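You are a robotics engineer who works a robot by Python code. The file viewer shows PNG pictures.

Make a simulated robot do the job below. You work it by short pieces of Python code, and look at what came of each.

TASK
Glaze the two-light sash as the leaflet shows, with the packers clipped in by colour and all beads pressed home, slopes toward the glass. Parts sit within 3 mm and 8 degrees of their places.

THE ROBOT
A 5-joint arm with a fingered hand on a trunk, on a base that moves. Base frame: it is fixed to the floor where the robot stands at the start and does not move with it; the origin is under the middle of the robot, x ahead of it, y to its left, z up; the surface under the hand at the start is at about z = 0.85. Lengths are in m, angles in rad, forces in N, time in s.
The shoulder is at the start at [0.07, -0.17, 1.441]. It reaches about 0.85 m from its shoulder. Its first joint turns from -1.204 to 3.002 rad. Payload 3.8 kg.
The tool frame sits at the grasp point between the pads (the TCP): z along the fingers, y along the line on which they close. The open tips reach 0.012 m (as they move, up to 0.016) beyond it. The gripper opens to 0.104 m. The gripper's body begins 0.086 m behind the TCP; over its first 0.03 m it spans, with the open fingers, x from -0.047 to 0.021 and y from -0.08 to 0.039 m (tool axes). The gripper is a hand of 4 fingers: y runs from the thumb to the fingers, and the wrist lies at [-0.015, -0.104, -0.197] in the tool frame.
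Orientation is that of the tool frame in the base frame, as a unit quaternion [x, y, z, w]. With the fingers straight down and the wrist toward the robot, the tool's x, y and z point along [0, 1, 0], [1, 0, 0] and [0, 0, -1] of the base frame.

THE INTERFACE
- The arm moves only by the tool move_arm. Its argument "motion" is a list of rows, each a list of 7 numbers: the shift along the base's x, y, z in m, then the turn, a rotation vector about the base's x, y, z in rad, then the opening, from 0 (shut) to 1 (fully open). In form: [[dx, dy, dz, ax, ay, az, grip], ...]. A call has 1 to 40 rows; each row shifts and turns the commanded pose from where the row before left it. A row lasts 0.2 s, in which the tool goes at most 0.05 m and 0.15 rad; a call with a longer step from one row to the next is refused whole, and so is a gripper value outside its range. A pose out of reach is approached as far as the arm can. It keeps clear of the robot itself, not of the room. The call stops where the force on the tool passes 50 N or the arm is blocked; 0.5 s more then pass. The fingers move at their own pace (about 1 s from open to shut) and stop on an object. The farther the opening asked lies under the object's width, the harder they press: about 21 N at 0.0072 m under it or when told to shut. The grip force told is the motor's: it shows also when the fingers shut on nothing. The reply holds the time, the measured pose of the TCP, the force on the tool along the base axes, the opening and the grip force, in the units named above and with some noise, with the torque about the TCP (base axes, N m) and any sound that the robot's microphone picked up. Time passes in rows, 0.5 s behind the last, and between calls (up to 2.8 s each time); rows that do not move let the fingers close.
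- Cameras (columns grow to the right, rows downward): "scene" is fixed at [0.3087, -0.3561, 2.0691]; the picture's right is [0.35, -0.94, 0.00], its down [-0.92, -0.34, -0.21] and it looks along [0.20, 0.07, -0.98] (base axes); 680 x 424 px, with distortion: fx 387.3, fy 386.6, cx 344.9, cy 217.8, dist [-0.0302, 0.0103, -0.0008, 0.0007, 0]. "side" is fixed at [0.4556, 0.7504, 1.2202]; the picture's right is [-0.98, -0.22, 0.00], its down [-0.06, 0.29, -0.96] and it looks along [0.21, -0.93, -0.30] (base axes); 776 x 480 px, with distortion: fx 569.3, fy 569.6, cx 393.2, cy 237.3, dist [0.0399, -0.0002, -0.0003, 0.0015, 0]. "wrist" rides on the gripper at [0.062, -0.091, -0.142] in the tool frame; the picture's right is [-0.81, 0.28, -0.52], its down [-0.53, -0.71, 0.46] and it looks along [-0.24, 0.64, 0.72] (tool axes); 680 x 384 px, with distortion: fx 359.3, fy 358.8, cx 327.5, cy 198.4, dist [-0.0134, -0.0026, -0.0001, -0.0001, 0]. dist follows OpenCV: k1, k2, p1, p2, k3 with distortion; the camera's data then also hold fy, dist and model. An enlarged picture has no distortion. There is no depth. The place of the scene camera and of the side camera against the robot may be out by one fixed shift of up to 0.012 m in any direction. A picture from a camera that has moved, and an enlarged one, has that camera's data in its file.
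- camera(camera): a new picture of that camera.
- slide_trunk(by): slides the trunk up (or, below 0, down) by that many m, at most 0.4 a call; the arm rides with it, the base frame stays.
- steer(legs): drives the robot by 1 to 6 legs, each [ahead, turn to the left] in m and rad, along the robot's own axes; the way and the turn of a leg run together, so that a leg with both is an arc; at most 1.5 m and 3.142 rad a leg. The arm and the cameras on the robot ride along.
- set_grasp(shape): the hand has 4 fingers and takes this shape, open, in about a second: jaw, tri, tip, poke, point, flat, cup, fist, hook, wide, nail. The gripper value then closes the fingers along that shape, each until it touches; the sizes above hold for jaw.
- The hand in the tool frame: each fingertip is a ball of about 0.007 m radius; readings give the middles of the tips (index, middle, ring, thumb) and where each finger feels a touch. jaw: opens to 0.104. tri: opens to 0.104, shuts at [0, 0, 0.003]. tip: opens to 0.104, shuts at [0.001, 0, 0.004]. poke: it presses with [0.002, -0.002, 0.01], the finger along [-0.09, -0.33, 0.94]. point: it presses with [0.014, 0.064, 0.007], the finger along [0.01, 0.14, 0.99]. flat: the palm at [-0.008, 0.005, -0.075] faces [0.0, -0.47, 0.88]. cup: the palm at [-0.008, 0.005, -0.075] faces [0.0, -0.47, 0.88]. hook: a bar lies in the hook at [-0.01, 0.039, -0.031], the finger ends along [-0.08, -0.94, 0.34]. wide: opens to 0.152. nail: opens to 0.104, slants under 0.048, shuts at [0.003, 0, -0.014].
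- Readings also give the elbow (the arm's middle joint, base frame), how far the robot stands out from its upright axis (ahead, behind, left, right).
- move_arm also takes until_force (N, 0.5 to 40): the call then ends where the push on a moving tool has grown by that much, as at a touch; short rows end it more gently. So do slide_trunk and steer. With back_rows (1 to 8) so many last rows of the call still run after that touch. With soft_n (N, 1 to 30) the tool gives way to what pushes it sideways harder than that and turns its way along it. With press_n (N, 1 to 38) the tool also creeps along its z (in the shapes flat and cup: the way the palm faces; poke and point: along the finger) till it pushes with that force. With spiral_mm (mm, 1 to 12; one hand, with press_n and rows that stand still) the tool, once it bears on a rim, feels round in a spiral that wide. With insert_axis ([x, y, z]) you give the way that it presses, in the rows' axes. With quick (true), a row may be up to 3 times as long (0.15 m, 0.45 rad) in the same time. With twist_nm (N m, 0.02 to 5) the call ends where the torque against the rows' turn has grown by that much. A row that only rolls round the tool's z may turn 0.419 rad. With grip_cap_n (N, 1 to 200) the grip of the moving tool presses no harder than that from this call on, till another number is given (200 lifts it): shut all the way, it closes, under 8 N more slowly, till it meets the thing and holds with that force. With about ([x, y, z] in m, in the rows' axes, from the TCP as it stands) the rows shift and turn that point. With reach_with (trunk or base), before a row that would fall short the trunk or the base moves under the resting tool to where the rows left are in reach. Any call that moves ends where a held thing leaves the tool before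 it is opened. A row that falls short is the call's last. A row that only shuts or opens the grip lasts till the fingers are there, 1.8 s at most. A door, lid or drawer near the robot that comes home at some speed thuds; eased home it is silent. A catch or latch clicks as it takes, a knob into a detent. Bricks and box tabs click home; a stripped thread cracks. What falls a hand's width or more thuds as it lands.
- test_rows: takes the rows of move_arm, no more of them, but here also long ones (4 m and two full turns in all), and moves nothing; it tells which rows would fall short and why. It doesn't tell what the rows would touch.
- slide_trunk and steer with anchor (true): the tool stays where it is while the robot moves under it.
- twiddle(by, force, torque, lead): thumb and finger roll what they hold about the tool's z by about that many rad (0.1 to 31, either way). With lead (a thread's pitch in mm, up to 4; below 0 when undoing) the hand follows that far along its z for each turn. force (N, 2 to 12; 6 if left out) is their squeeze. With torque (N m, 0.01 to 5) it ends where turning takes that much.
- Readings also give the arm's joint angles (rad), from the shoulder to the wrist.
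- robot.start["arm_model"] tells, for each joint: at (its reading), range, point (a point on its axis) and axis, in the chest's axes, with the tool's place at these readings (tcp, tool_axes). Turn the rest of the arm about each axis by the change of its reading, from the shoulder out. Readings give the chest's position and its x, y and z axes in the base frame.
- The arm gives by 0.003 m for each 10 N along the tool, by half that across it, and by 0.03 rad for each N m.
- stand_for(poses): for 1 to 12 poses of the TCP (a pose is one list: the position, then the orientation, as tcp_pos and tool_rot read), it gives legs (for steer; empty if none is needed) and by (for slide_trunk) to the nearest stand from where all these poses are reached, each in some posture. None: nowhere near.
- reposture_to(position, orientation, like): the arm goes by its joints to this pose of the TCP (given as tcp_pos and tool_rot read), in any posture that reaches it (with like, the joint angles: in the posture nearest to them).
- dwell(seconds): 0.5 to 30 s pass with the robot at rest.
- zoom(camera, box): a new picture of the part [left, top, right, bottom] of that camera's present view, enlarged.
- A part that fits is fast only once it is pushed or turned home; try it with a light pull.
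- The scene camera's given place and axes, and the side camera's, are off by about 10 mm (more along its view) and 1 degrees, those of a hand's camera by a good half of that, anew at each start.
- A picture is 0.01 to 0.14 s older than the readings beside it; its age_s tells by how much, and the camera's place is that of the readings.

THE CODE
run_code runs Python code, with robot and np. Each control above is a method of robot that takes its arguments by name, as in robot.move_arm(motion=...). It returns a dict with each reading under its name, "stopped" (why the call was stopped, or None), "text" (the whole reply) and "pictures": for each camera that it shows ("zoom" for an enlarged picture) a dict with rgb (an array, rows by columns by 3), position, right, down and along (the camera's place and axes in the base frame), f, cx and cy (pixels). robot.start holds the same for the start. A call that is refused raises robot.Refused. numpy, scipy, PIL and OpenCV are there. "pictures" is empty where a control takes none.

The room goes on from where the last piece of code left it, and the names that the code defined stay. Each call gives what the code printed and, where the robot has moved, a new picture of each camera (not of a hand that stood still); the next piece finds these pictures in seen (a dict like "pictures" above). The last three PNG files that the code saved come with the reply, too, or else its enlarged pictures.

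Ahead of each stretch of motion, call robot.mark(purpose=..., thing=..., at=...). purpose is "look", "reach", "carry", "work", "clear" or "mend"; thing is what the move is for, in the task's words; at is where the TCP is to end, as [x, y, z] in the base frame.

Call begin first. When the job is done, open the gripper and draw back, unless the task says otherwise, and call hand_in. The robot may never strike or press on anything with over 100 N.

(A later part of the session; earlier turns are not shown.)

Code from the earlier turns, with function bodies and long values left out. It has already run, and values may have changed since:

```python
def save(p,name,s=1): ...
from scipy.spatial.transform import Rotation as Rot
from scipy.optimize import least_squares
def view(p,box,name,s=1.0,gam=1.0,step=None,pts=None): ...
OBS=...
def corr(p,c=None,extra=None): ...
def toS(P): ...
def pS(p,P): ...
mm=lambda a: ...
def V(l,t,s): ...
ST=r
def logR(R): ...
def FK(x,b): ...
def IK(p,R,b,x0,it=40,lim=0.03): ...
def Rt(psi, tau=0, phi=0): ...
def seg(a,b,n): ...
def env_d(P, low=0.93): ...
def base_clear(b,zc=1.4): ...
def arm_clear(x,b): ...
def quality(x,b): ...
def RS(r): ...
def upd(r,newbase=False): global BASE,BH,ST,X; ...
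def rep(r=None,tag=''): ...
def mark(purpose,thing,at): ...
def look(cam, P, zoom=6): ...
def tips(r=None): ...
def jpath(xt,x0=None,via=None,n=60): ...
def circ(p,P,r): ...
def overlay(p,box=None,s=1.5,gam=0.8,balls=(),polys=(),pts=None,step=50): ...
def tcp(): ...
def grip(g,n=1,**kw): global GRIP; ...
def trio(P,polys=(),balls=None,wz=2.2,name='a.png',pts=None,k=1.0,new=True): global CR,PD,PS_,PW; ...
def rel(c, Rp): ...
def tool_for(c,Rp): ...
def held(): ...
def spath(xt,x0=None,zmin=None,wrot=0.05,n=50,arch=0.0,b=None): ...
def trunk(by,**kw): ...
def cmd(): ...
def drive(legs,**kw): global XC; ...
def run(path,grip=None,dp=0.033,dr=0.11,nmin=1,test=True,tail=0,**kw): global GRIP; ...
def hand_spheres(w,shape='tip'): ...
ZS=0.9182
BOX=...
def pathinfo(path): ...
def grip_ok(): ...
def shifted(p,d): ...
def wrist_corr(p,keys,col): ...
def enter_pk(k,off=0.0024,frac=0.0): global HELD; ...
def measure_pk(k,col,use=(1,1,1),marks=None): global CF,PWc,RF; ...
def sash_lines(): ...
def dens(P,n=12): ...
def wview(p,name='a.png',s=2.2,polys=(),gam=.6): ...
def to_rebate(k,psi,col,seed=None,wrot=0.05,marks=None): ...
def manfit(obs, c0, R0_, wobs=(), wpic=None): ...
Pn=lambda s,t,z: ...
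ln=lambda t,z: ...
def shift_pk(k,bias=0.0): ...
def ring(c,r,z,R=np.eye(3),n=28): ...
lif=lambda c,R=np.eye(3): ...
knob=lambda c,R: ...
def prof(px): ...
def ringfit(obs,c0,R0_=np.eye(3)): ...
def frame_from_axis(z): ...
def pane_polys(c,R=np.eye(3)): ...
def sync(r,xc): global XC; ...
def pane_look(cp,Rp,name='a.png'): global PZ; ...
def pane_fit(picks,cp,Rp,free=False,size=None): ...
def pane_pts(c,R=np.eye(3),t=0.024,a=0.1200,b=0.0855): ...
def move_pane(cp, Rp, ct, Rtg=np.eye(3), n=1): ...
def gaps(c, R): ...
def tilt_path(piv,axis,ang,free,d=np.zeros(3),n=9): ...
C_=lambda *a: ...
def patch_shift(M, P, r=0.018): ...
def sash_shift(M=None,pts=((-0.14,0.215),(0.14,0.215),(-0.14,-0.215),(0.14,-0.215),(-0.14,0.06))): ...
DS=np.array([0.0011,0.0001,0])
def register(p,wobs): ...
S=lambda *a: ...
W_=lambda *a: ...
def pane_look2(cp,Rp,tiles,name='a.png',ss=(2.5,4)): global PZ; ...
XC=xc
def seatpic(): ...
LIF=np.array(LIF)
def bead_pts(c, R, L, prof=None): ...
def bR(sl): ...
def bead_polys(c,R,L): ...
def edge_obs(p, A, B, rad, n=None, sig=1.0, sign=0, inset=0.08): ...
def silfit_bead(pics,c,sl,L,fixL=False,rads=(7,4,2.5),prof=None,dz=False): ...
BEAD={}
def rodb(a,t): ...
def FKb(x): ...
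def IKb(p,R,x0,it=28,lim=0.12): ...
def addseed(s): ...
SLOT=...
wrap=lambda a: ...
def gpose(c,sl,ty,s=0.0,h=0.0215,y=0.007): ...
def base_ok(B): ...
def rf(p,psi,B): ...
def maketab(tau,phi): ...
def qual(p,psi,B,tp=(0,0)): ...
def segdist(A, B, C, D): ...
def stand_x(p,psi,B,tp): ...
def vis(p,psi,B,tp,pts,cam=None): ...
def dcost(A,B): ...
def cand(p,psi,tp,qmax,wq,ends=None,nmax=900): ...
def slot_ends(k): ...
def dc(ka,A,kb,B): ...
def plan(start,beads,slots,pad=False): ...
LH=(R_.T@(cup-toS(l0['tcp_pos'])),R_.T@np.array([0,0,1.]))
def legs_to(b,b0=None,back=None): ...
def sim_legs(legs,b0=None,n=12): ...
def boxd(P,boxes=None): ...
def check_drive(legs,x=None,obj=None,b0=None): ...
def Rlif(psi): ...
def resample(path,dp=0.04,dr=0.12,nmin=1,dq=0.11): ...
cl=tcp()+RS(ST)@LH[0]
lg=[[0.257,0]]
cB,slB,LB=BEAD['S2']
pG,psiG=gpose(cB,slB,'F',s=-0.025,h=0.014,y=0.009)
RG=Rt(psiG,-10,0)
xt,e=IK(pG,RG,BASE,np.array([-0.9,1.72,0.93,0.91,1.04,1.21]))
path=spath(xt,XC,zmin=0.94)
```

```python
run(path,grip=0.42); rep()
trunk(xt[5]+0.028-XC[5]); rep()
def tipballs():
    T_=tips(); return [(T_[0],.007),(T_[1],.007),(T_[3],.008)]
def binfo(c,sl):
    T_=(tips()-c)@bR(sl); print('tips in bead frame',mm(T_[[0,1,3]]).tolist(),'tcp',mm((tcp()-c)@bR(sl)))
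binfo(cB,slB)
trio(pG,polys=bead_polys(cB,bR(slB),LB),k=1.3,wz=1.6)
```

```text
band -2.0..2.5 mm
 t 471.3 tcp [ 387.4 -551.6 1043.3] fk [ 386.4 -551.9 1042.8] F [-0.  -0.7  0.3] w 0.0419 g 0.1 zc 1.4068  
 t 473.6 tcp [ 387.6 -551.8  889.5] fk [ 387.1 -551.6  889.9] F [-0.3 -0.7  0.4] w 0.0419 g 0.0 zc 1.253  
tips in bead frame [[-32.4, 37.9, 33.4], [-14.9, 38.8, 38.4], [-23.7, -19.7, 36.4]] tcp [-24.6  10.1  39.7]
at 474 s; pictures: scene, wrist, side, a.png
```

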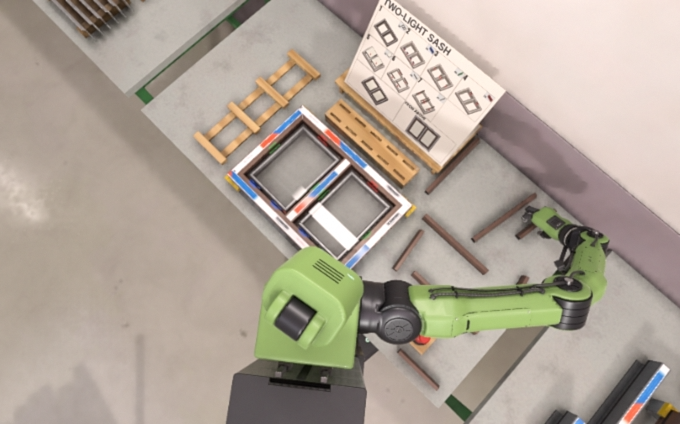

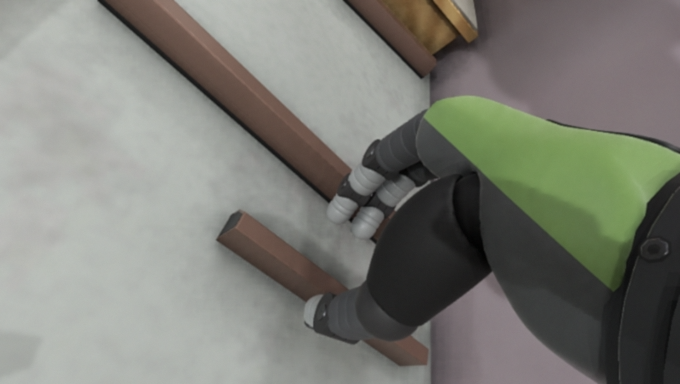

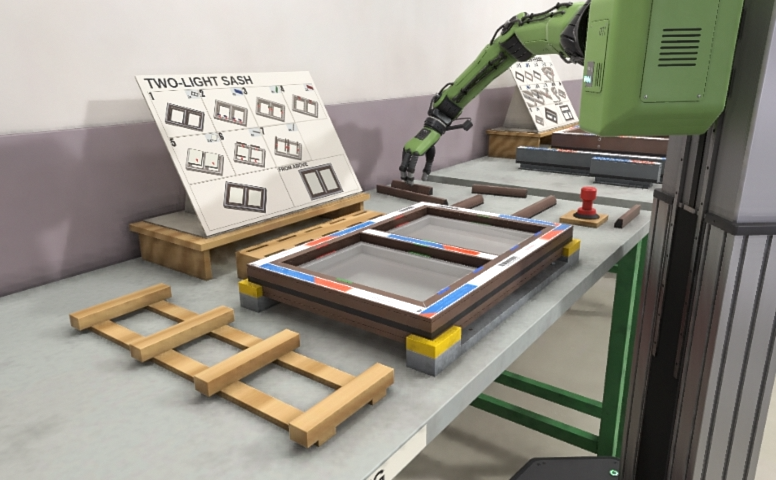

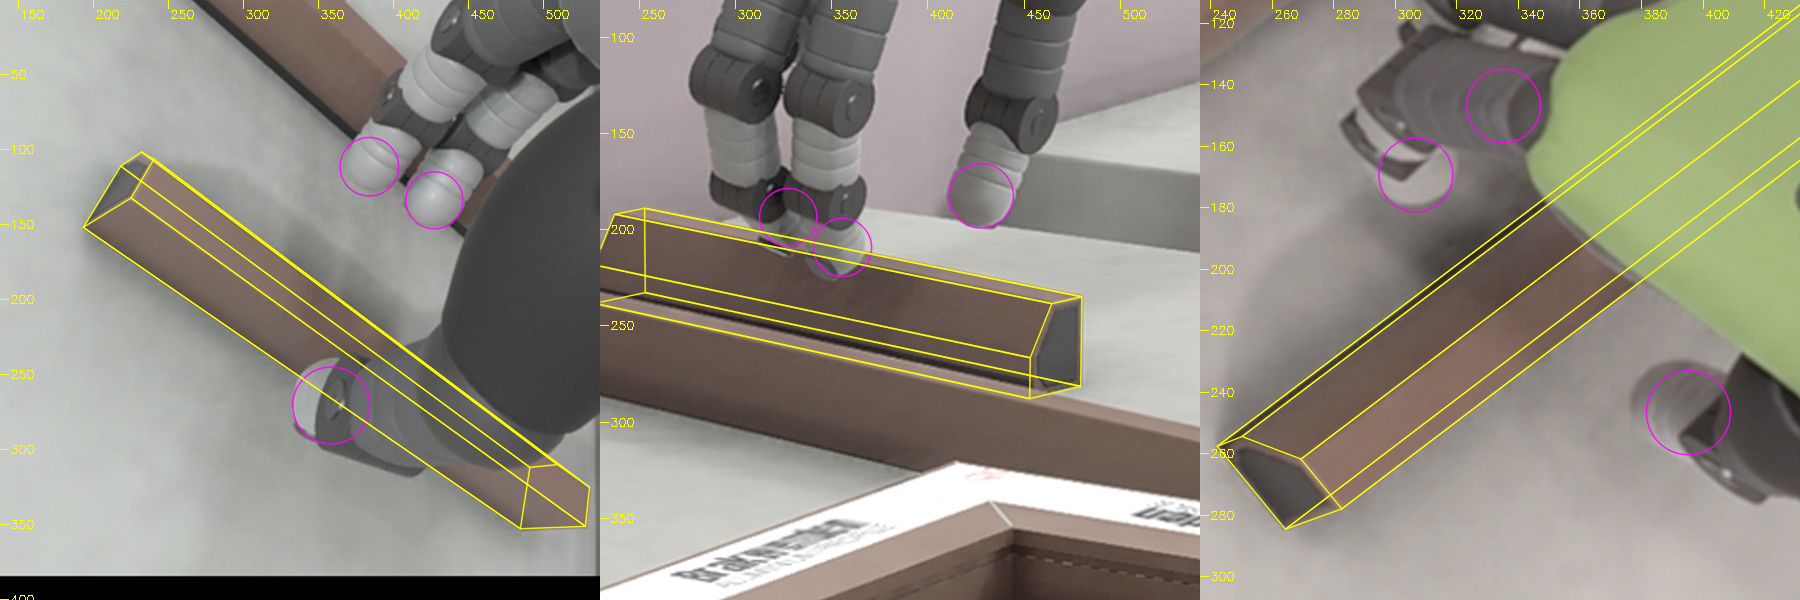

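```python
trunk(-0.0255,until_force=5); rep(); binfo(cB,slB)
grip(0.0,n=2); rep(); binfo(cB,slB)
trio(pG,polys=bead_polys(cB,bR(slB),LB),k=1.3,wz=1.6)
```

```text
t 475.7 tcp [ 388.5 -551.1  863.5] fk [ 386.4 -551.8  863.8] F [-0.8 -0.1  2.6] w 0.0419 g 0.0 zc 1.2285  {'touch': [[0.0116, 0.0299, 0.0118], None, None, None]}
tips in bead frame [[-31.6, 38.8, 7.4], [-14.0, 39.6, 12.4], [-23.1, -18.9, 10.4]] tcp [-24.5  10.4  13.6]
 t 477.8 tcp [ 386.6 -551.   864.3] fk [ 387.3 -551.5  865.4] F [0.6 1.4 4.1] w 0.0091 g 21.4 zc 1.2296  {'touch': [[0.0108, 0.0097, 0.0052], [-0.0094, 0.008, 0.0067], None, [0.0, -0.0087, 0.0027]]}
tips in bead frame [[-34.2, 22.4, 8.0], [-14.7, 21.9, 12.5], [-24.9, -2.9, 11.0]] tcp [-25.   10.5  14.8]
at 478 s; pictures: scene, wrist, side, a.png
```

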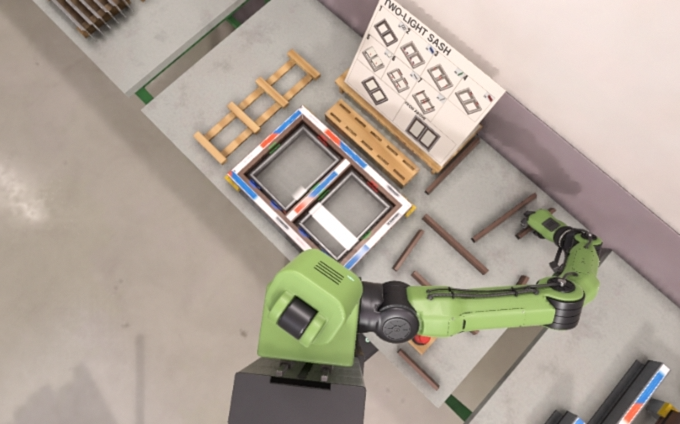

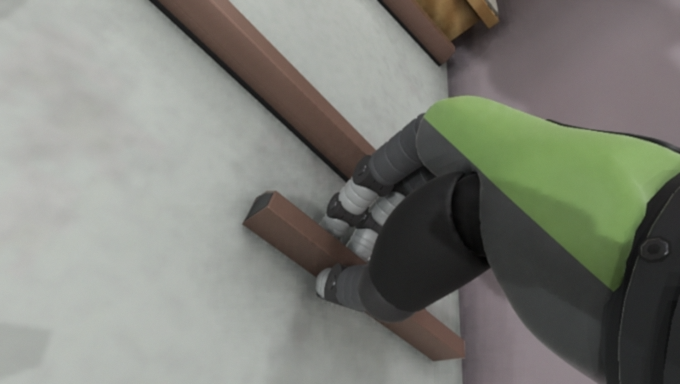

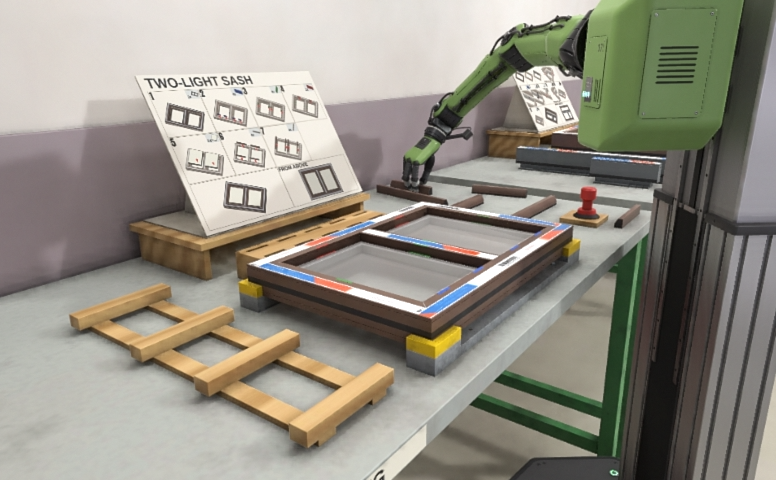

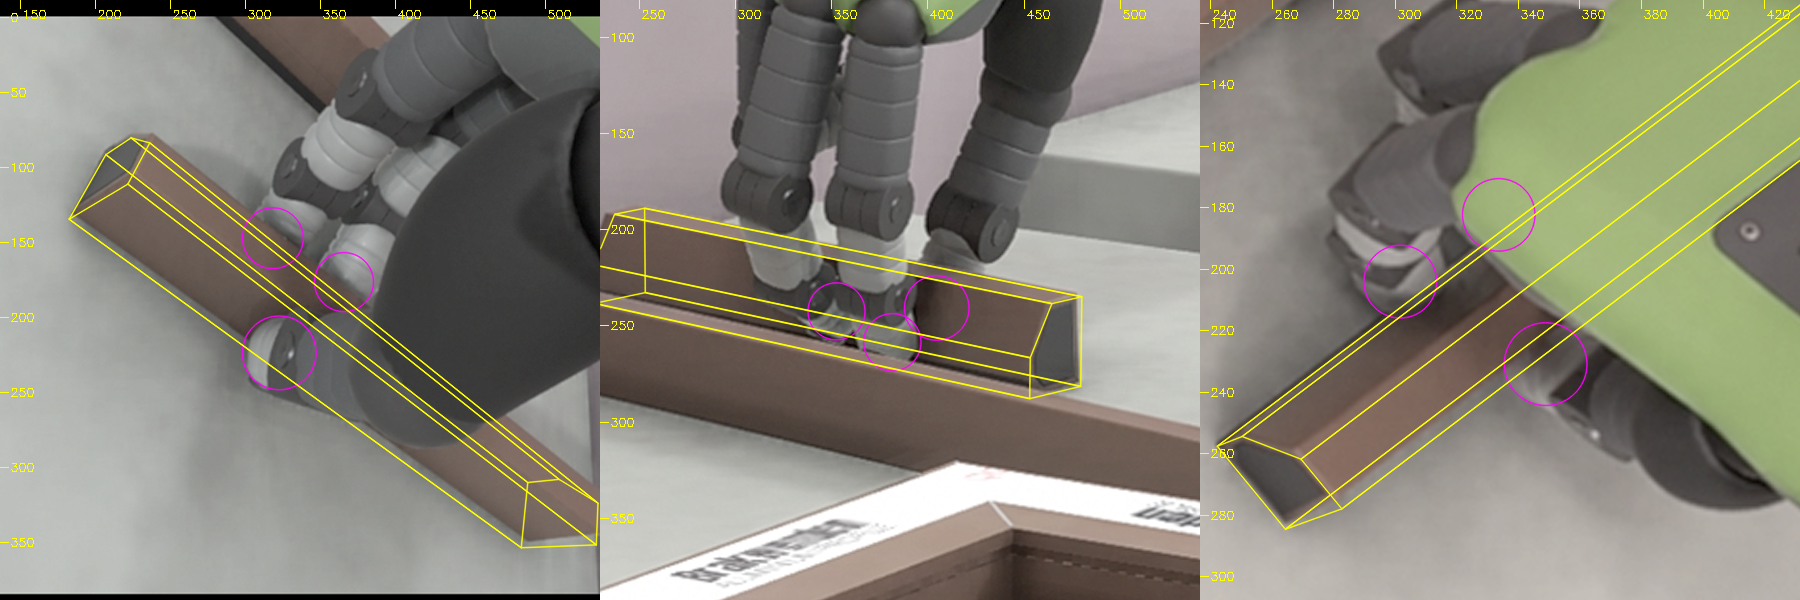

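```python
HELD=rel(cB+bR(slB)@[0,0.001,0],bR(slB)); print(mm(HELD[0]))
cS,slS=SLOT['nR']; pT,RT=tool_for(cS+bR(slS)@[0,0.0015,0],bR(slS))
mark('carry','short bead',pT+[0,0,0.011])
trunk(1.483-XC[5]); rep()
def standscan(p,R,b,seed,dd=0.012):
    o=[]
    for d in([0,0,0],[dd,0,0],[-dd,0,0],[0,dd,0],[0,-dd,0]):
        x,e=IK(p,R,np.r_[b[:2],np.radians(b[2])]+d,np.array(seed,float),lim=.05); o.append((round(x[5],3),round(float(quality(x,np.r_[b[:2],np.radians(b[2])]+d)[1]),1)) if e<1e-4 else None)
        if d==[0,0,0]: x0=x
    print(np.round(b,3),x0.round(2),[None if a is None else (float(a[0]),a[1]) for a in o]); return x0
for b in([-0.65,-0.05,45],[-0.64,-0.05,45],[-0.63,-0.06,45],[-0.65,-0.05,55],[-0.62,-0.1,55]):
    xt=standscan(pT,RT,b,[-0.45,0.75,2.,-1.29,1.06,1.41])
trio(tcp(),polys=bead_polys(*held(),LB),k=1.3,wz=1.6)
```

```text
[-22.   -9.5  19.1]
 t 481.3 tcp [ 386.7 -552.  1117.5] fk [ 386.  -552.1 1117.8] F [ 1.   0.4 -0.2] w 0.009 g 20.9 zc 1.483  {'touch': [[0.0065, 0.0083, 0.0052], [-0.0088, 0.0071, 0.0054], None, [0.0003, -0.0081, 0.0031]]}
[-0.65 -0.05 45.  ] [-0.32  0.69  2.08 -1.5   1.04  1.37] [(1.373, 1.5), (1.363, 1.5), (1.383, 1.4), (1.386, 1.4), (1.358, 1.6)]
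[-0.64 -0.05 45.  ] [-0.33  0.69  2.13 -1.53  1.05  1.36] [(1.364, 1.5), (1.354, 1.5), (1.375, 1.5), (1.378, 1.4), (1.349, 1.6)]
[-0.63 -0.06 45.  ] [-0.31  0.68  2.21 -1.63  1.03  1.34] [(1.343, 1.7), (1.331, 1.7), (1.353, 1.6), (1.358, 1.5), (1.325, 1.9)]
[-0.65 -0.05 55.  ] [-0.55  0.81  1.95 -1.3   1.38  1.43] [(1.429, 1.0), (1.417, 1.1), (1.439, 1.0), (1.434, 1.0), (1.422, 1.1)]
[-0.62 -0.1  55.  ] [-0.45  0.76  2.19 -1.62  1.29  1.37] [(1.365, 1.4), (1.353, 1.4), (1.377, 1.3), (1.376, 1.3), (1.353, 1.5)]
at 481 s; pictures: scene, wrist, side, a.png
```

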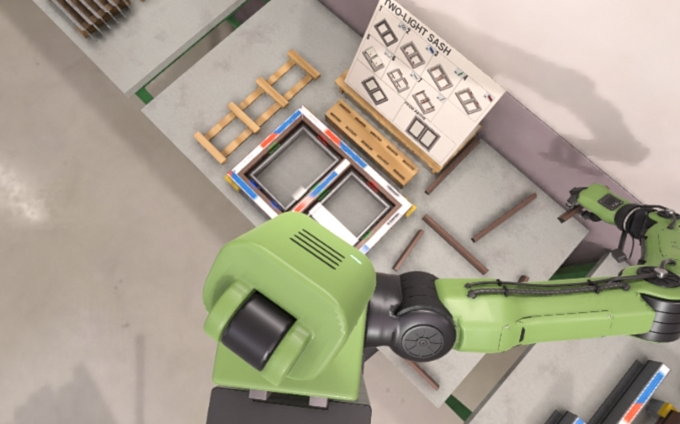

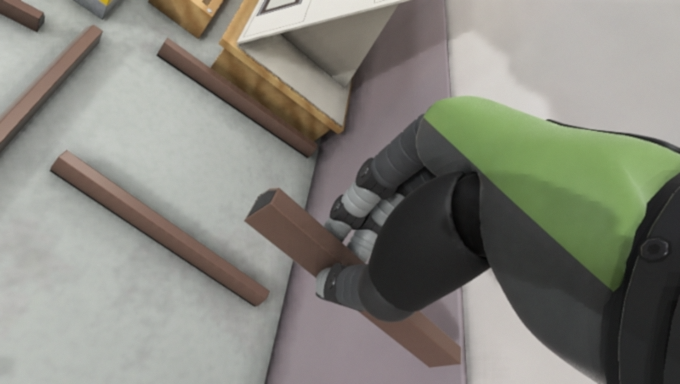

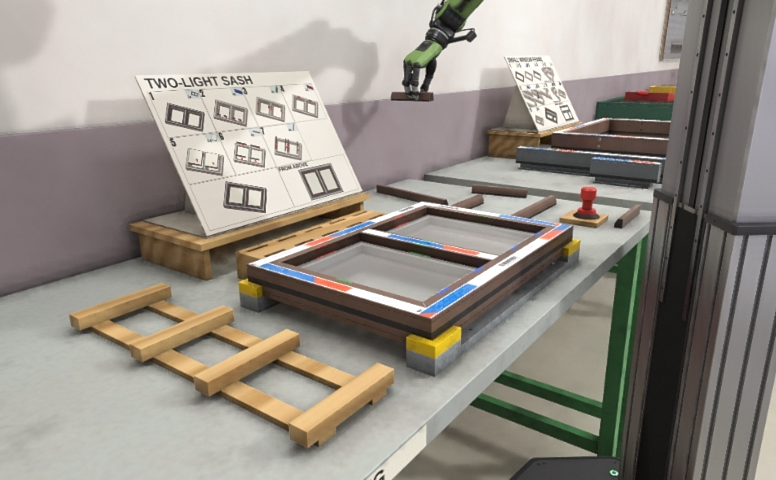

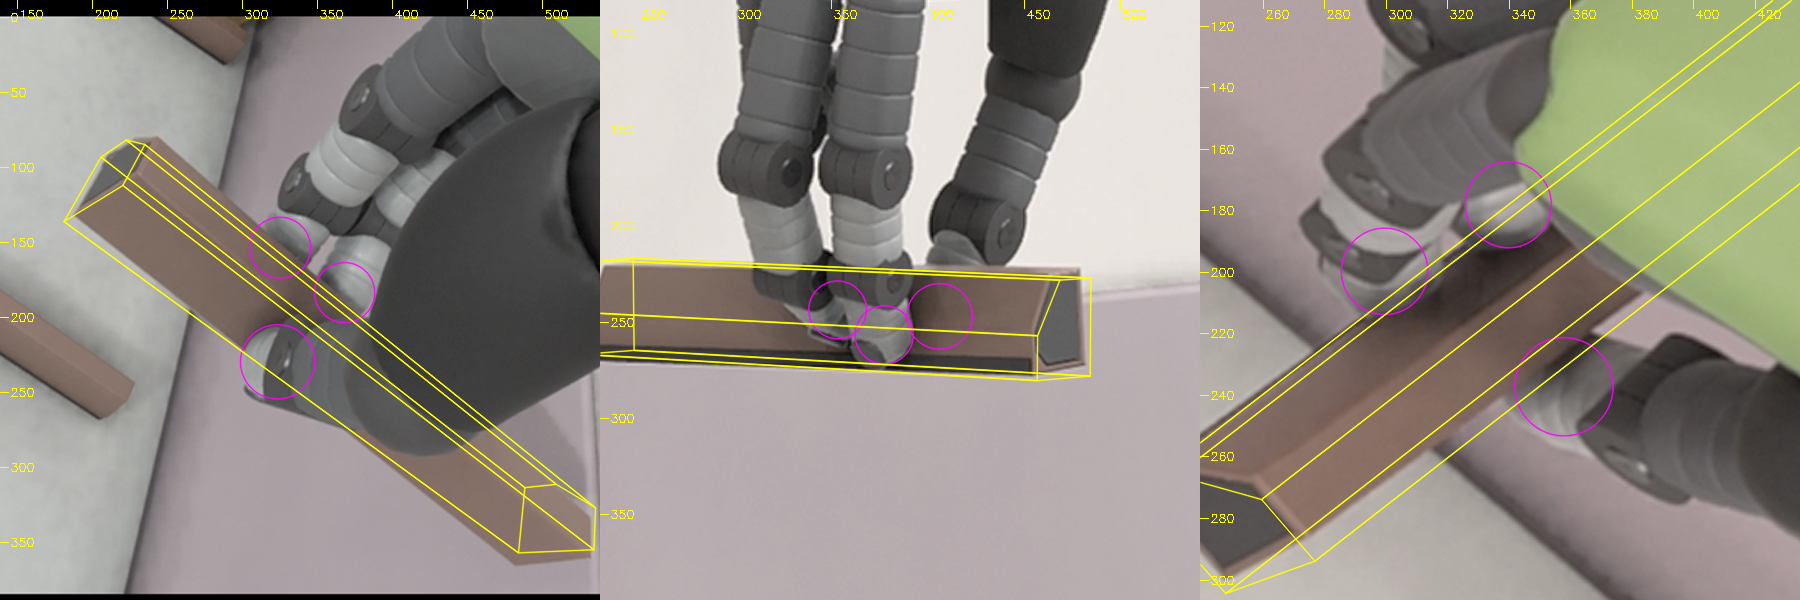

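```python
FACES=[[0,1,2,3,4],[9,8,7,6,5]]+[[i,(i+1)%5,(i+1)%5+5,i+5] for i in range(5)]
EDGES=[(i,(i+1)%5) for i in range(5)]+[(i+5,(i+1)%5+5) for i in range(5)]+[(i,i+5) for i in range(5)]
def campos(p): return toS(corr(p)['position'])
def vis_edges(p,P):
    o=campos(p); m=P.mean(0); fr=[]
    for F in FACES:
        n=np.cross(P[F[1]]-P[F[0]],P[F[2]]-P[F[1]]); n/=np.linalg.norm(n); n*=np.sign(n@(P[F[0]]-m)); d=o-P[F].mean(0); fr.append(n@d/np.linalg.norm(d)>0)
    out=[]
    for i,j in EDGES:
        k=sum(f for F,f in zip(FACES,fr) if i in F and j in F)
        if k: out.append((i,j,k==1))
    return out
def occluded(p,Q,sph,boxes):
    o=campos(p); d=Q-o; L=np.linalg.norm(d); d=d/L
    if sph is not None:
        t=(sph[:,:3]-o)@d; r=np.linalg.norm(sph[:,:3]-o-t[:,None]*d,axis=1)
        if ((r<sph[:,3]+0.003)&(t<L+0.012)&(t>0.03)).any(): return True
    for b in boxes:
        t1=(b[0]-o)/d; t2=(b[1]-o)/d; a=np.minimum(t1,t2).max(); c=np.maximum(t1,t2).min()
        if a<c and a<L-0.001: return True
    return False
def hand_world():
    Sx=hand_spheres(max(ST['gripper_width'],0.016),'jaw'); R=RS(ST); Sx=np.r_[Sx,[[0,-.035,-.09,.032],[-.01,-.03,-.12,.04],[-.01,0,-.09,.035]]]; W=np.c_[Sx[:,:3]@R.T+tcp(),Sx[:,3]]
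    P=FK(X,BASE)[3]; arm=np.r_[seg(P[1],P[2],9),seg(P[2],P[3],9)]
    return np.r_[W,np.c_[arm,np.full(len(arm),.05)]]
SB=[BOX[k]+DS for k in('near','far','left','right','mull')]
def beadfit(pics,c,R,L,rads=(1.8,1.0,.6),picks=(),hand=True,prior=(0.003,0.06),boxes=(),inner=0.5,verbose=True):
    global OBS
    x=np.zeros(6); sph=hand_world() if hand else None
    mod=lambda x:bead_pts(c+x[:3],Rot.from_rotvec(x[3:6]).as_matrix()@R,L)
    ppm={id(p):circ(p,c,.001)[1] for p in list(pics)+[a[0] for a in picks]}
    for rad in ([None] if len(picks) else [])+list(rads):
        P=mod(x); obs=[]
        for p in (pics if rad else []):
            E=vis_edges(p,P); U=pS(p,P); rp=max(rad*ppm[id(p)],2.0)
            for i,j,sil in E:
                long=j-i==5
                for t,m,g in edge_obs(p,P[i],P[j],rp,n=60 if long else 4,inset=.02 if long else .25):
                    Q=P[i]+t*(P[j]-P[i]); q=pS(p,Q)[0]
                    if g<(0.5 if sil else 0.35) or occluded(p,Q,sph,SB+list(boxes)): continue
                    if not sil:
                        near=False
                        for a,b,_ in E:
                            if (a,b)==(i,j): continue
                            D=U[b]-U[a]; s=np.clip((q-U[a])@D/(D@D),0,1); near|=np.linalg.norm(q-U[a]-s*D)<rp+1.5
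                        if near: continue
                    obs.append((p,i,j,m,(1 if sil else inner)*(1 if long else 1.5)))
        def f(x):
            P=mod(x); U={k:pS(p,P) for k,p in {id(p):p for p in list(pics)+[a[0] for a in picks]}.items()}; r=[]
            for p,i,j,m,w in obs:
                a,b=U[id(p)][[i,j]]; d=(b-a)/np.linalg.norm(b-a); r.append(w*(d[0]*(m-a)[1]-d[1]*(m-a)[0])/ppm[id(p)])
            for p,i,m in picks: r+=list(2*(U[id(p)][i]-m)/ppm[id(p)])
            return np.r_[r,0.3*x[:3]/prior[0],0.3*x[3:]/prior[1]]
        s=least_squares(f,x,loss='cauchy',f_scale=.3 if rad else 2,x_scale=[.001]*3+[.01]*3); x=s.x
    OBS=obs; cn,Rn=c+x[:3],Rot.from_rotvec(x[3:6]).as_matrix()@R
    if verbose: print('fit n',len(obs),'med',np.median(np.abs(s.fun)).round(2),'c',mm(cn),'shift',mm(x[:3]),'turn(bead axes)',np.degrees(R.T@x[3:]).round(2))
    return cn,Rn
def endpics(c,R,L,cams=('scene','side'),rep=2):
    out=[]
    for cam in cams:
        for s in(-1,1):
            Q=c+R@[s*(L/2-0.02),0.008,0.011]; ps=[look(cam,Q) for _ in range(rep)]; p=dict(ps[0],rgb=np.mean([a['rgb'] for a in ps],0).astype(np.uint8)); p['at']=c+R@[s*(L/2-0.008),0.008,0.011]; out.append(p)
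    return out
def showends(pics,c,R,L,name='a.png',extra=(),half=0.026,px=450,obs=True):
    global TV
    ims=[[],[]]; TV=[]; P=bead_pts(c,R,L)
    for p in pics:
        u,v=pS(p,p['at'])[0]; s=px/(2*half*1000*circ(p,p['at'],.001)[1]); h=px/2/s; bx=[int(u-h),int(v-h),int(u+h)+2,int(v+h)+2]; TV.append(V(bx[0],bx[1],s))
        pol=[P[[i,j]] for i,j,_ in vis_edges(p,P)]
        ims[0].append(overlay(p,bx,s=s,gam=.55,polys=pol+list(extra),step=None,pts=None)[:px,:px]); ims[1].append(view(p,bx,None,s,.55,None,np.array([o[3] for o in OBS if o[0] is p]).reshape(-1,2) if obs else None)[:px,:px])
    save(np.vstack([np.hstack(a) for a in ims]),name)
cb,Rb=held(); PE_=endpics(cb,Rb,LB)
cb,Rb=beadfit(PE_,cb,Rb,LB,rads=(3,2,1.2,.7)); showends(PE_,cb,Rb,LB); print(np.degrees(logR(bR(slB).T@Rb)).round(2))
```

```text
fit n 333 med 0.1 c [ 409.2 -566.4 1103.7] shift [-0.2 -0.7  1. ] turn(bead axes) [-4.22  1.17 -1.77]
[-4.31  1.38 -1.51]
at 481 s; pictures: a.png
```

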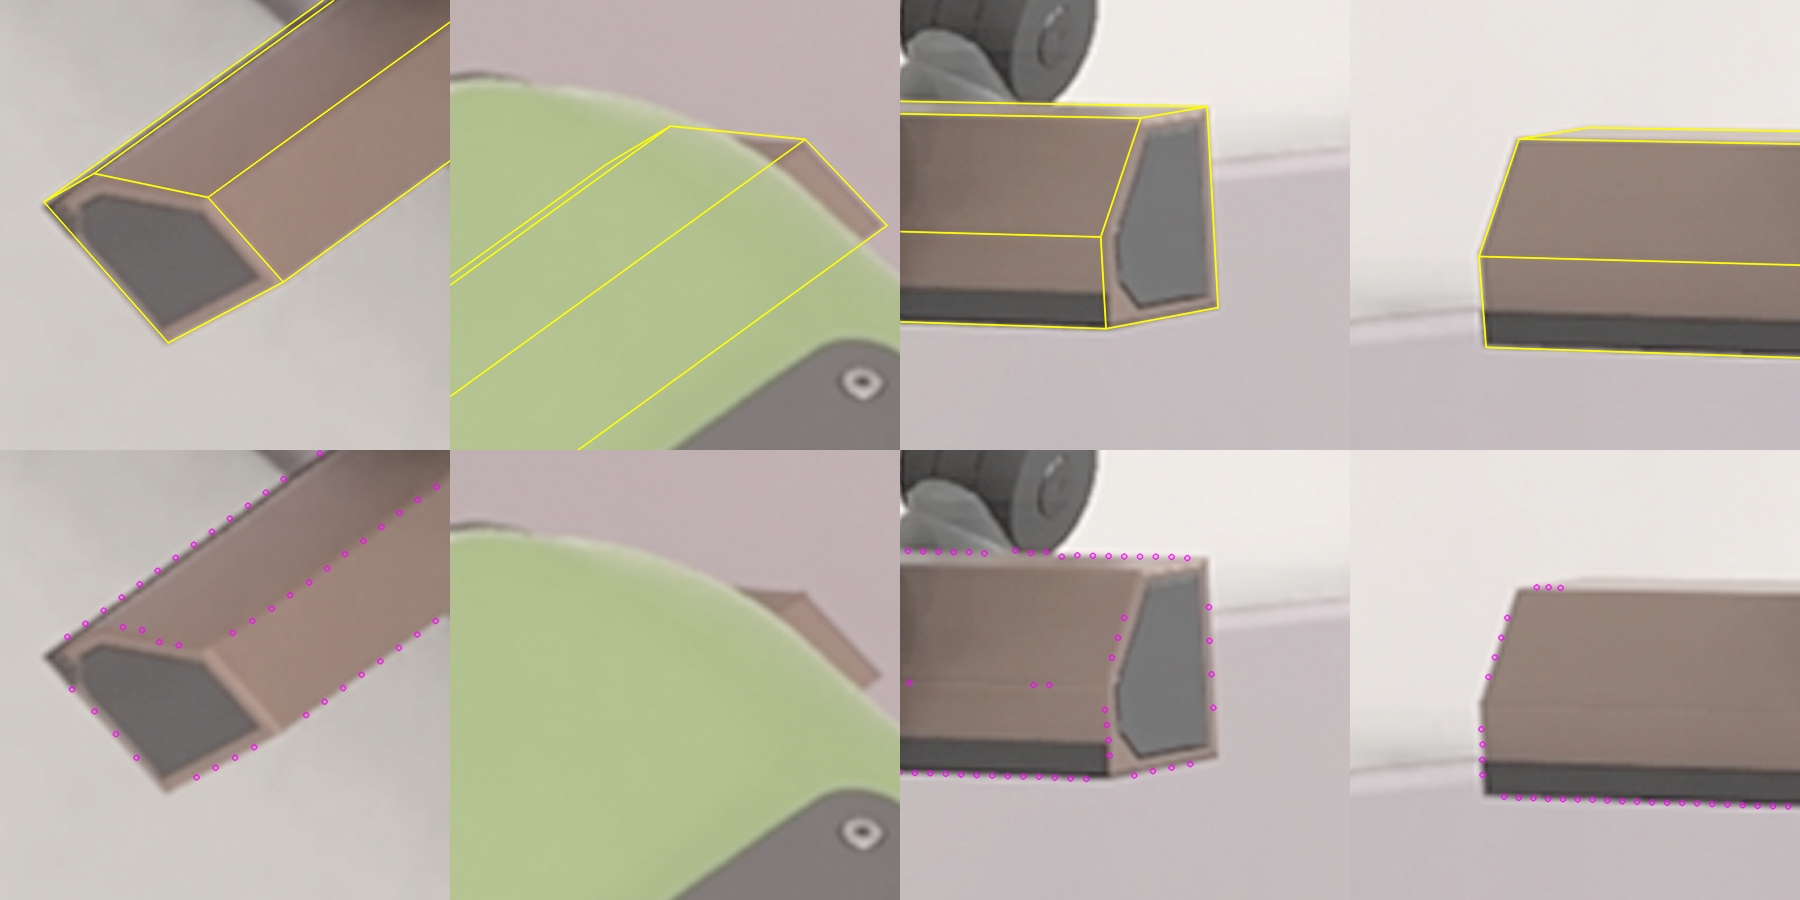

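```python
HELD=rel(cb,Rb); pT,RT=tool_for(cS+bR(slS)@[0,0.0015,0],bR(slS)); print(mm(pT),np.degrees(logR(Rt(0).T@RT)).round(1))
for b in([-0.65,-0.05,45],[-0.65,-0.05,50],[-0.64,-0.06,50]):
    xt=standscan(pT,RT,b,[-0.45,0.75,2.,-1.29,1.06,1.41])
bT=[-0.645,-0.055,48]; xt=standscan(pT,RT,bT,[-0.45,0.75,2.,-1.29,1.06,1.41])
def objpts(L): return bead_pts(HELD[0],HELD[1],L)
def objpath(path,L):
    o=[]
    for x in path:
        p,R=FK(x,BASE)[:2]; P=objpts(L)@R.T+p; P=np.r_[P,(P[:5]+P[5:])/2,(P[:5]*3+P[5:])/4,(P[:5]+3*P[5:])/4]; o.append((P[:,2].min(),min(boxd(P)[0],env_d(P,.85)[1].min())))
    return np.array(o).min(0).round(3)
path=spath(xt,XC,zmin=0.98); print(pathinfo(path),objpath(path,LB),len(resample(path,.033,.11)))
lg=legs_to(bT); bE=check_drive(lg,x=path[-1],obj=objpts(LB))
print(mm(np.array([FK(path[-1],b)[0] for b in sim_legs(lg,n=4)])))
```

```text
[-118.3  -84.   918.7] [ -4.5 -11.4  -1.4]
[-0.65 -0.05 45.  ] [-0.33  0.78  2.24 -1.61  1.07  1.32] [(1.32, 1.4), (1.311, 1.5), (1.33, 1.4), (1.333, 1.3), (1.305, 1.6)]
[-0.65 -0.05 50.  ] [-0.49  0.88  2.18 -1.5   1.29  1.35] [(1.352, 1.1), (1.342, 1.1), (1.361, 1.1), (1.36, 1.0), (1.342, 1.2)]
[-0.64 -0.06 50.  ] [-0.47  0.86  2.25 -1.58  1.27  1.34] [(1.335, 1.2), (1.325, 1.2), (1.345, 1.2), (1.345, 1.1), (1.324, 1.3)]
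[-0.645 -0.055 48.   ] [-0.42  0.83  2.24 -1.58  1.19  1.33] [(1.332, 1.3), (1.322, 1.3), (1.341, 1.2), (1.342, 1.1), (1.319, 1.4)]
{'zmin': 1.035, 'zmax': 1.119, 'end': [228.4, -410.3, 1070.0], 'clear': 0.11, 'tilt': 15.3, 'jump': 0.058} [1.02  0.042] 24
legs [[0.0, -71.341], [-0.43, 0.0], [0.0, 81.269]] end [-0.645 -0.055] 48.0 arm 0.223 base 0.022 obj 0.138 umax 0.246 tcp [-118.3  -84.  1070. ]
[[ 228.4 -410.3 1070. ]
 [ 167.1 -562.  1070. ]
 [  62.3 -687.5 1070. ]
 [ -75.8 -775.  1070. ]
 [-234.2 -815.9 1070. ]
 [-324.1 -756.9 1070. ]
 [-414.  -697.9 1070. ]
 [-503.9 -639.  1070. ]
 [-593.8 -580.  1070. ]
 [-414.7 -529.5 1070. ]
 [-264.2 -420.  1070. ]
 [-161.2 -265.1 1070. ]
 [-118.3  -84.  1070. ]]
at 481 s; pictures: none, as the robot has not moved
```

```python
run(path); rep()
drive(legs_to(bT))
cb,Rb=held(); PE_=endpics(cb,Rb,LB)
cb,Rb=beadfit(PE_,cb,Rb,LB,rads=(3,2,1.2,.7)); showends(PE_,cb,Rb,LB); print(np.degrees(logR(bR(slS).T@Rb)).round(2),mm(cb-cS))
```

```text
band -2.0..3.0 mm
 t 486.5 tcp [ 227.7 -408.3 1069.1] fk [ 228.  -408.7 1069.8] F [-0.7  0.   0.3] w 0.0087 g 20.7 zc 1.483  {'touch': [[0.0093, 0.0076, 0.0036], [-0.008, 0.0068, 0.0048], None, [0.0, -0.0089, 0.0034]]}
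base [-0.6456 -0.0491] 47.0
 t 495.8 tcp [-120.2  -86.7 1069.3] fk [-120.8  -86.2 1069.4] F [-0.5 -0.   0.1] w 0.0092 g 21.3 zc 1.483  {'touch': [[0.0107, 0.0077, 0.0039], [-0.01, 0.0083, 0.007], None, [0.001, -0.0092, 0.0031]]}
fit n 266 med 0.1 c [-129.8 -116.  1053.7] shift [-0.4 -4.2 -1.5] turn(bead axes) [-0.94  3.42  1.33]
[-1.13  3.67  0.34] [ -1.6  -6.4 149. ]
at 496 s; pictures: scene, wrist, side, a.png
```

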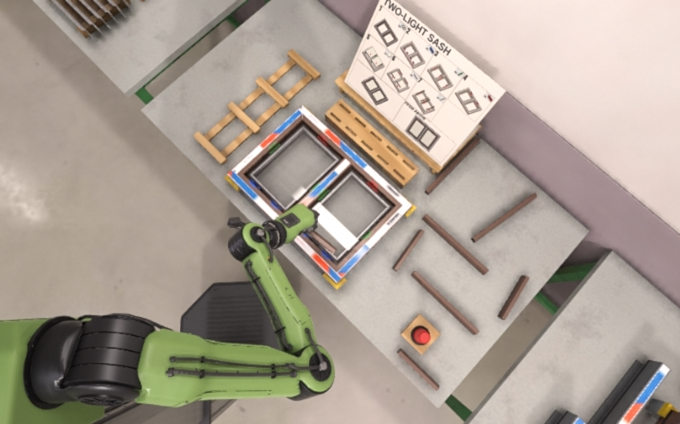

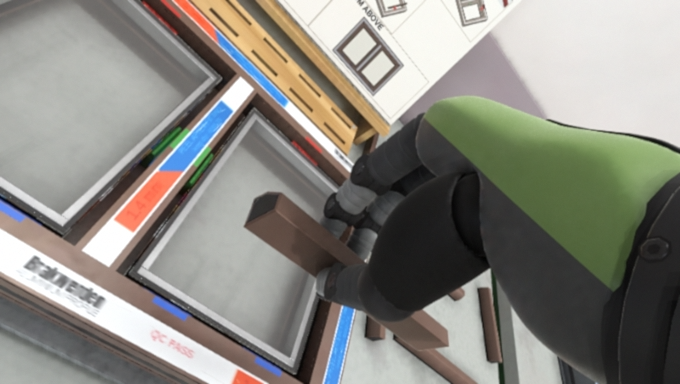

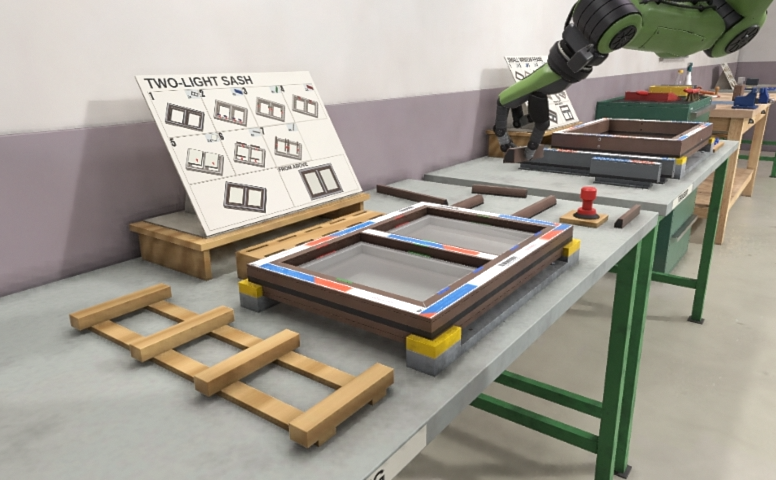

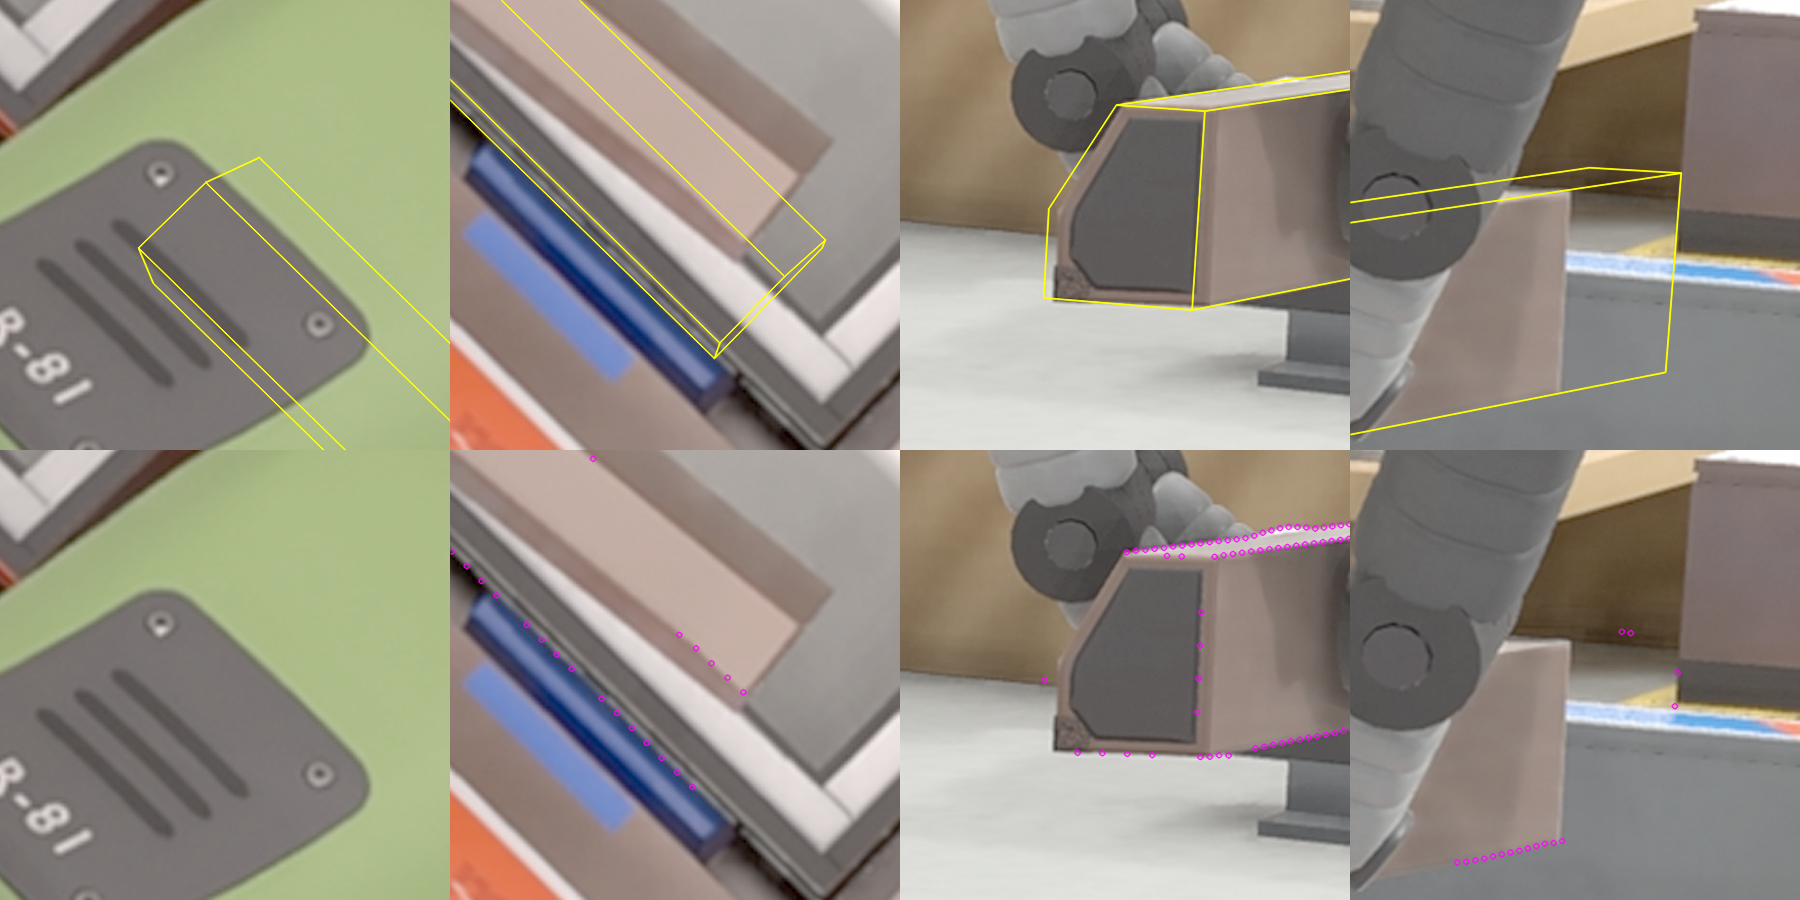

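```python
def PK(d,px=450): return [(PE_[t],i,np.array(TV[t](x%px,y%px))) for t,i,x,y in d]
pk=PK([(1,7,798,176),(1,6,757,232),(1,5,742,257),(1,8,833,141),(2,0,1210,305),(2,1,1218,108),(2,2,1124,105),(2,3,1058,208),(2,4,1055,301),(3,6,1569,193),(3,5,1561,391)])
cb,Rb=beadfit(PE_,cb,Rb,LB,rads=(.7,),picks=pk,prior=(.02,.3)); showends(PE_,cb,Rb,LB); print(np.degrees(logR(bR(slS).T@Rb)).round(2),mm(cb-cS))
H0=HELD; HELD=rel(cb,Rb); print(mm(HELD[0]),np.degrees(logR(H0[1].T@HELD[1])).round(1)); print(ST['fingertips'])
```

```text
fit n 329 med 0.1 c [-127.1 -110.4 1053.4] shift [ 2.6  5.6 -0.4] turn(bead axes) [-2.05  1.25  5.41]
[-3.    4.97  5.8 ] [  1.1  -0.8 148.7]
[-20.4  -8.1  19.8] [-2.8  4.7  6.8]
[[0.0106, 0.0121, 0.0041], [-0.009, 0.0123, 0.0031], [-0.0243, -0.0042, -0.0668], [-0.0013, -0.0139, 0.0029]]
at 496 s; pictures: a.png
```

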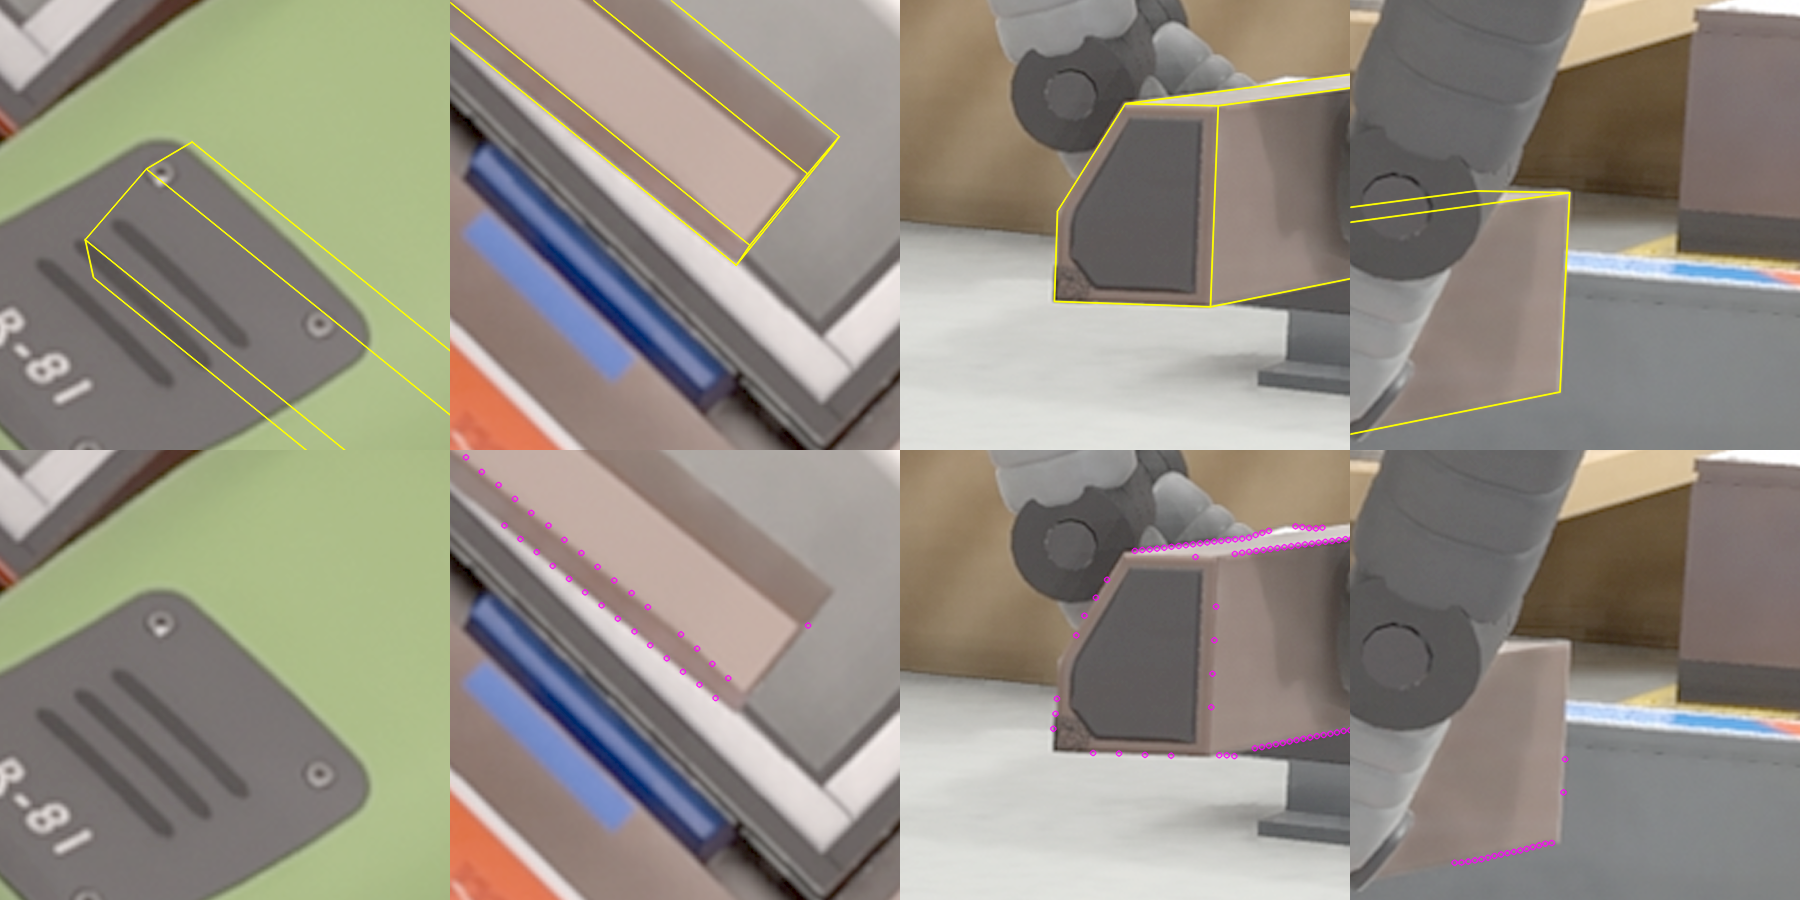

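```python
def move_obj(cp,Rp,ct,Rtg,verbose=True):
    dR=Rtg@Rp.T; p=tcp(); d=np.array(ct)+dR@(p-cp)-p; d[2]=0
    pc,Rc=cmd(); xt,e=IK(pc+d,dR@Rc,BASE,XC); path=jpath(xt,XC,n=10); dz=FK(path[-1],BASE)[0][2]-pc[2]
    zo=p[2]+dz+(dR@(cp-p))[2]
    if verbose: print('move',mm(d),np.degrees(logR(dR)).round(2),'dz',mm(dz),'obj z after',mm(zo),xt.round(2),round(e,5))
    return path,zo
def fitnow(L,rads=(3,2,1.2,.7),ref=None,show=True,**kw):
    global PE_,cb,Rb,HELD
    cb,Rb=held(); PE_=endpics(cb,Rb,L); cb,Rb=beadfit(PE_,cb,Rb,L,rads=rads,**kw); slotrep(L)
    if show: showends(PE_,cb,Rb,L,extra=sashpolys())
def sashpolys(): return [np.array([[-.1293,s*.015,ZS],[.1293,s*.015,ZS],[.1293,s*.2044,ZS],[-.1293,s*.2044,ZS]])+DS for s in(-1,1)]
def slotrep(L):
    P=(bead_pts(cb,Rb,L)-cS)@bR(slS); print('roll,pitch,yaw',np.degrees(logR(bR(slS).T@Rb)).round(2),'back foot ends (along,off wall,up)',mm(P[[0,5]]).tolist(),'centre',mm(P[[0,5]].mean(0)))
path,zo=move_obj(cb,Rb,cS+bR(slS)@[0,0.002,0],bR(slS))
run(path); trunk(0.927-zo); rep(); fitnow(LB)
```

```text
move [2.6 1.4 0. ] [-4.97 -3.   -5.8 ] dz 78.3 obj z after 1133.4 [-0.24  0.85  2.38 -1.96  1.11  1.4 ] 0.0
   band -5.0..5.0 mm
 t 500.5 tcp [-116.6  -84.3  941.8] fk [-117.   -83.9  942.9] F [-0.2 -0.6  0.5] w 0.0102 g 21.1 zc 1.2783  {'touch': [[0.0072, 0.009, 0.0037], [-0.0092, 0.0065, 0.0061], None, [-0.0002, -0.0079, 0.0021]]}
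fit n 224 med 0.12 c [-122.  -108.1  924.3] shift [ 3.1  0.5 -3.7] turn(bead axes) [-0.28  3.56 -1.01]
roll,pitch,yaw [-0.27  3.72 -1.11] back foot ends (along,off wall,up) [[-76.9, 7.6, 24.5], [74.0, 4.7, 14.7]] centre [-1.5  6.2 19.6]
at 500 s; pictures: scene, wrist, side, a.png
```

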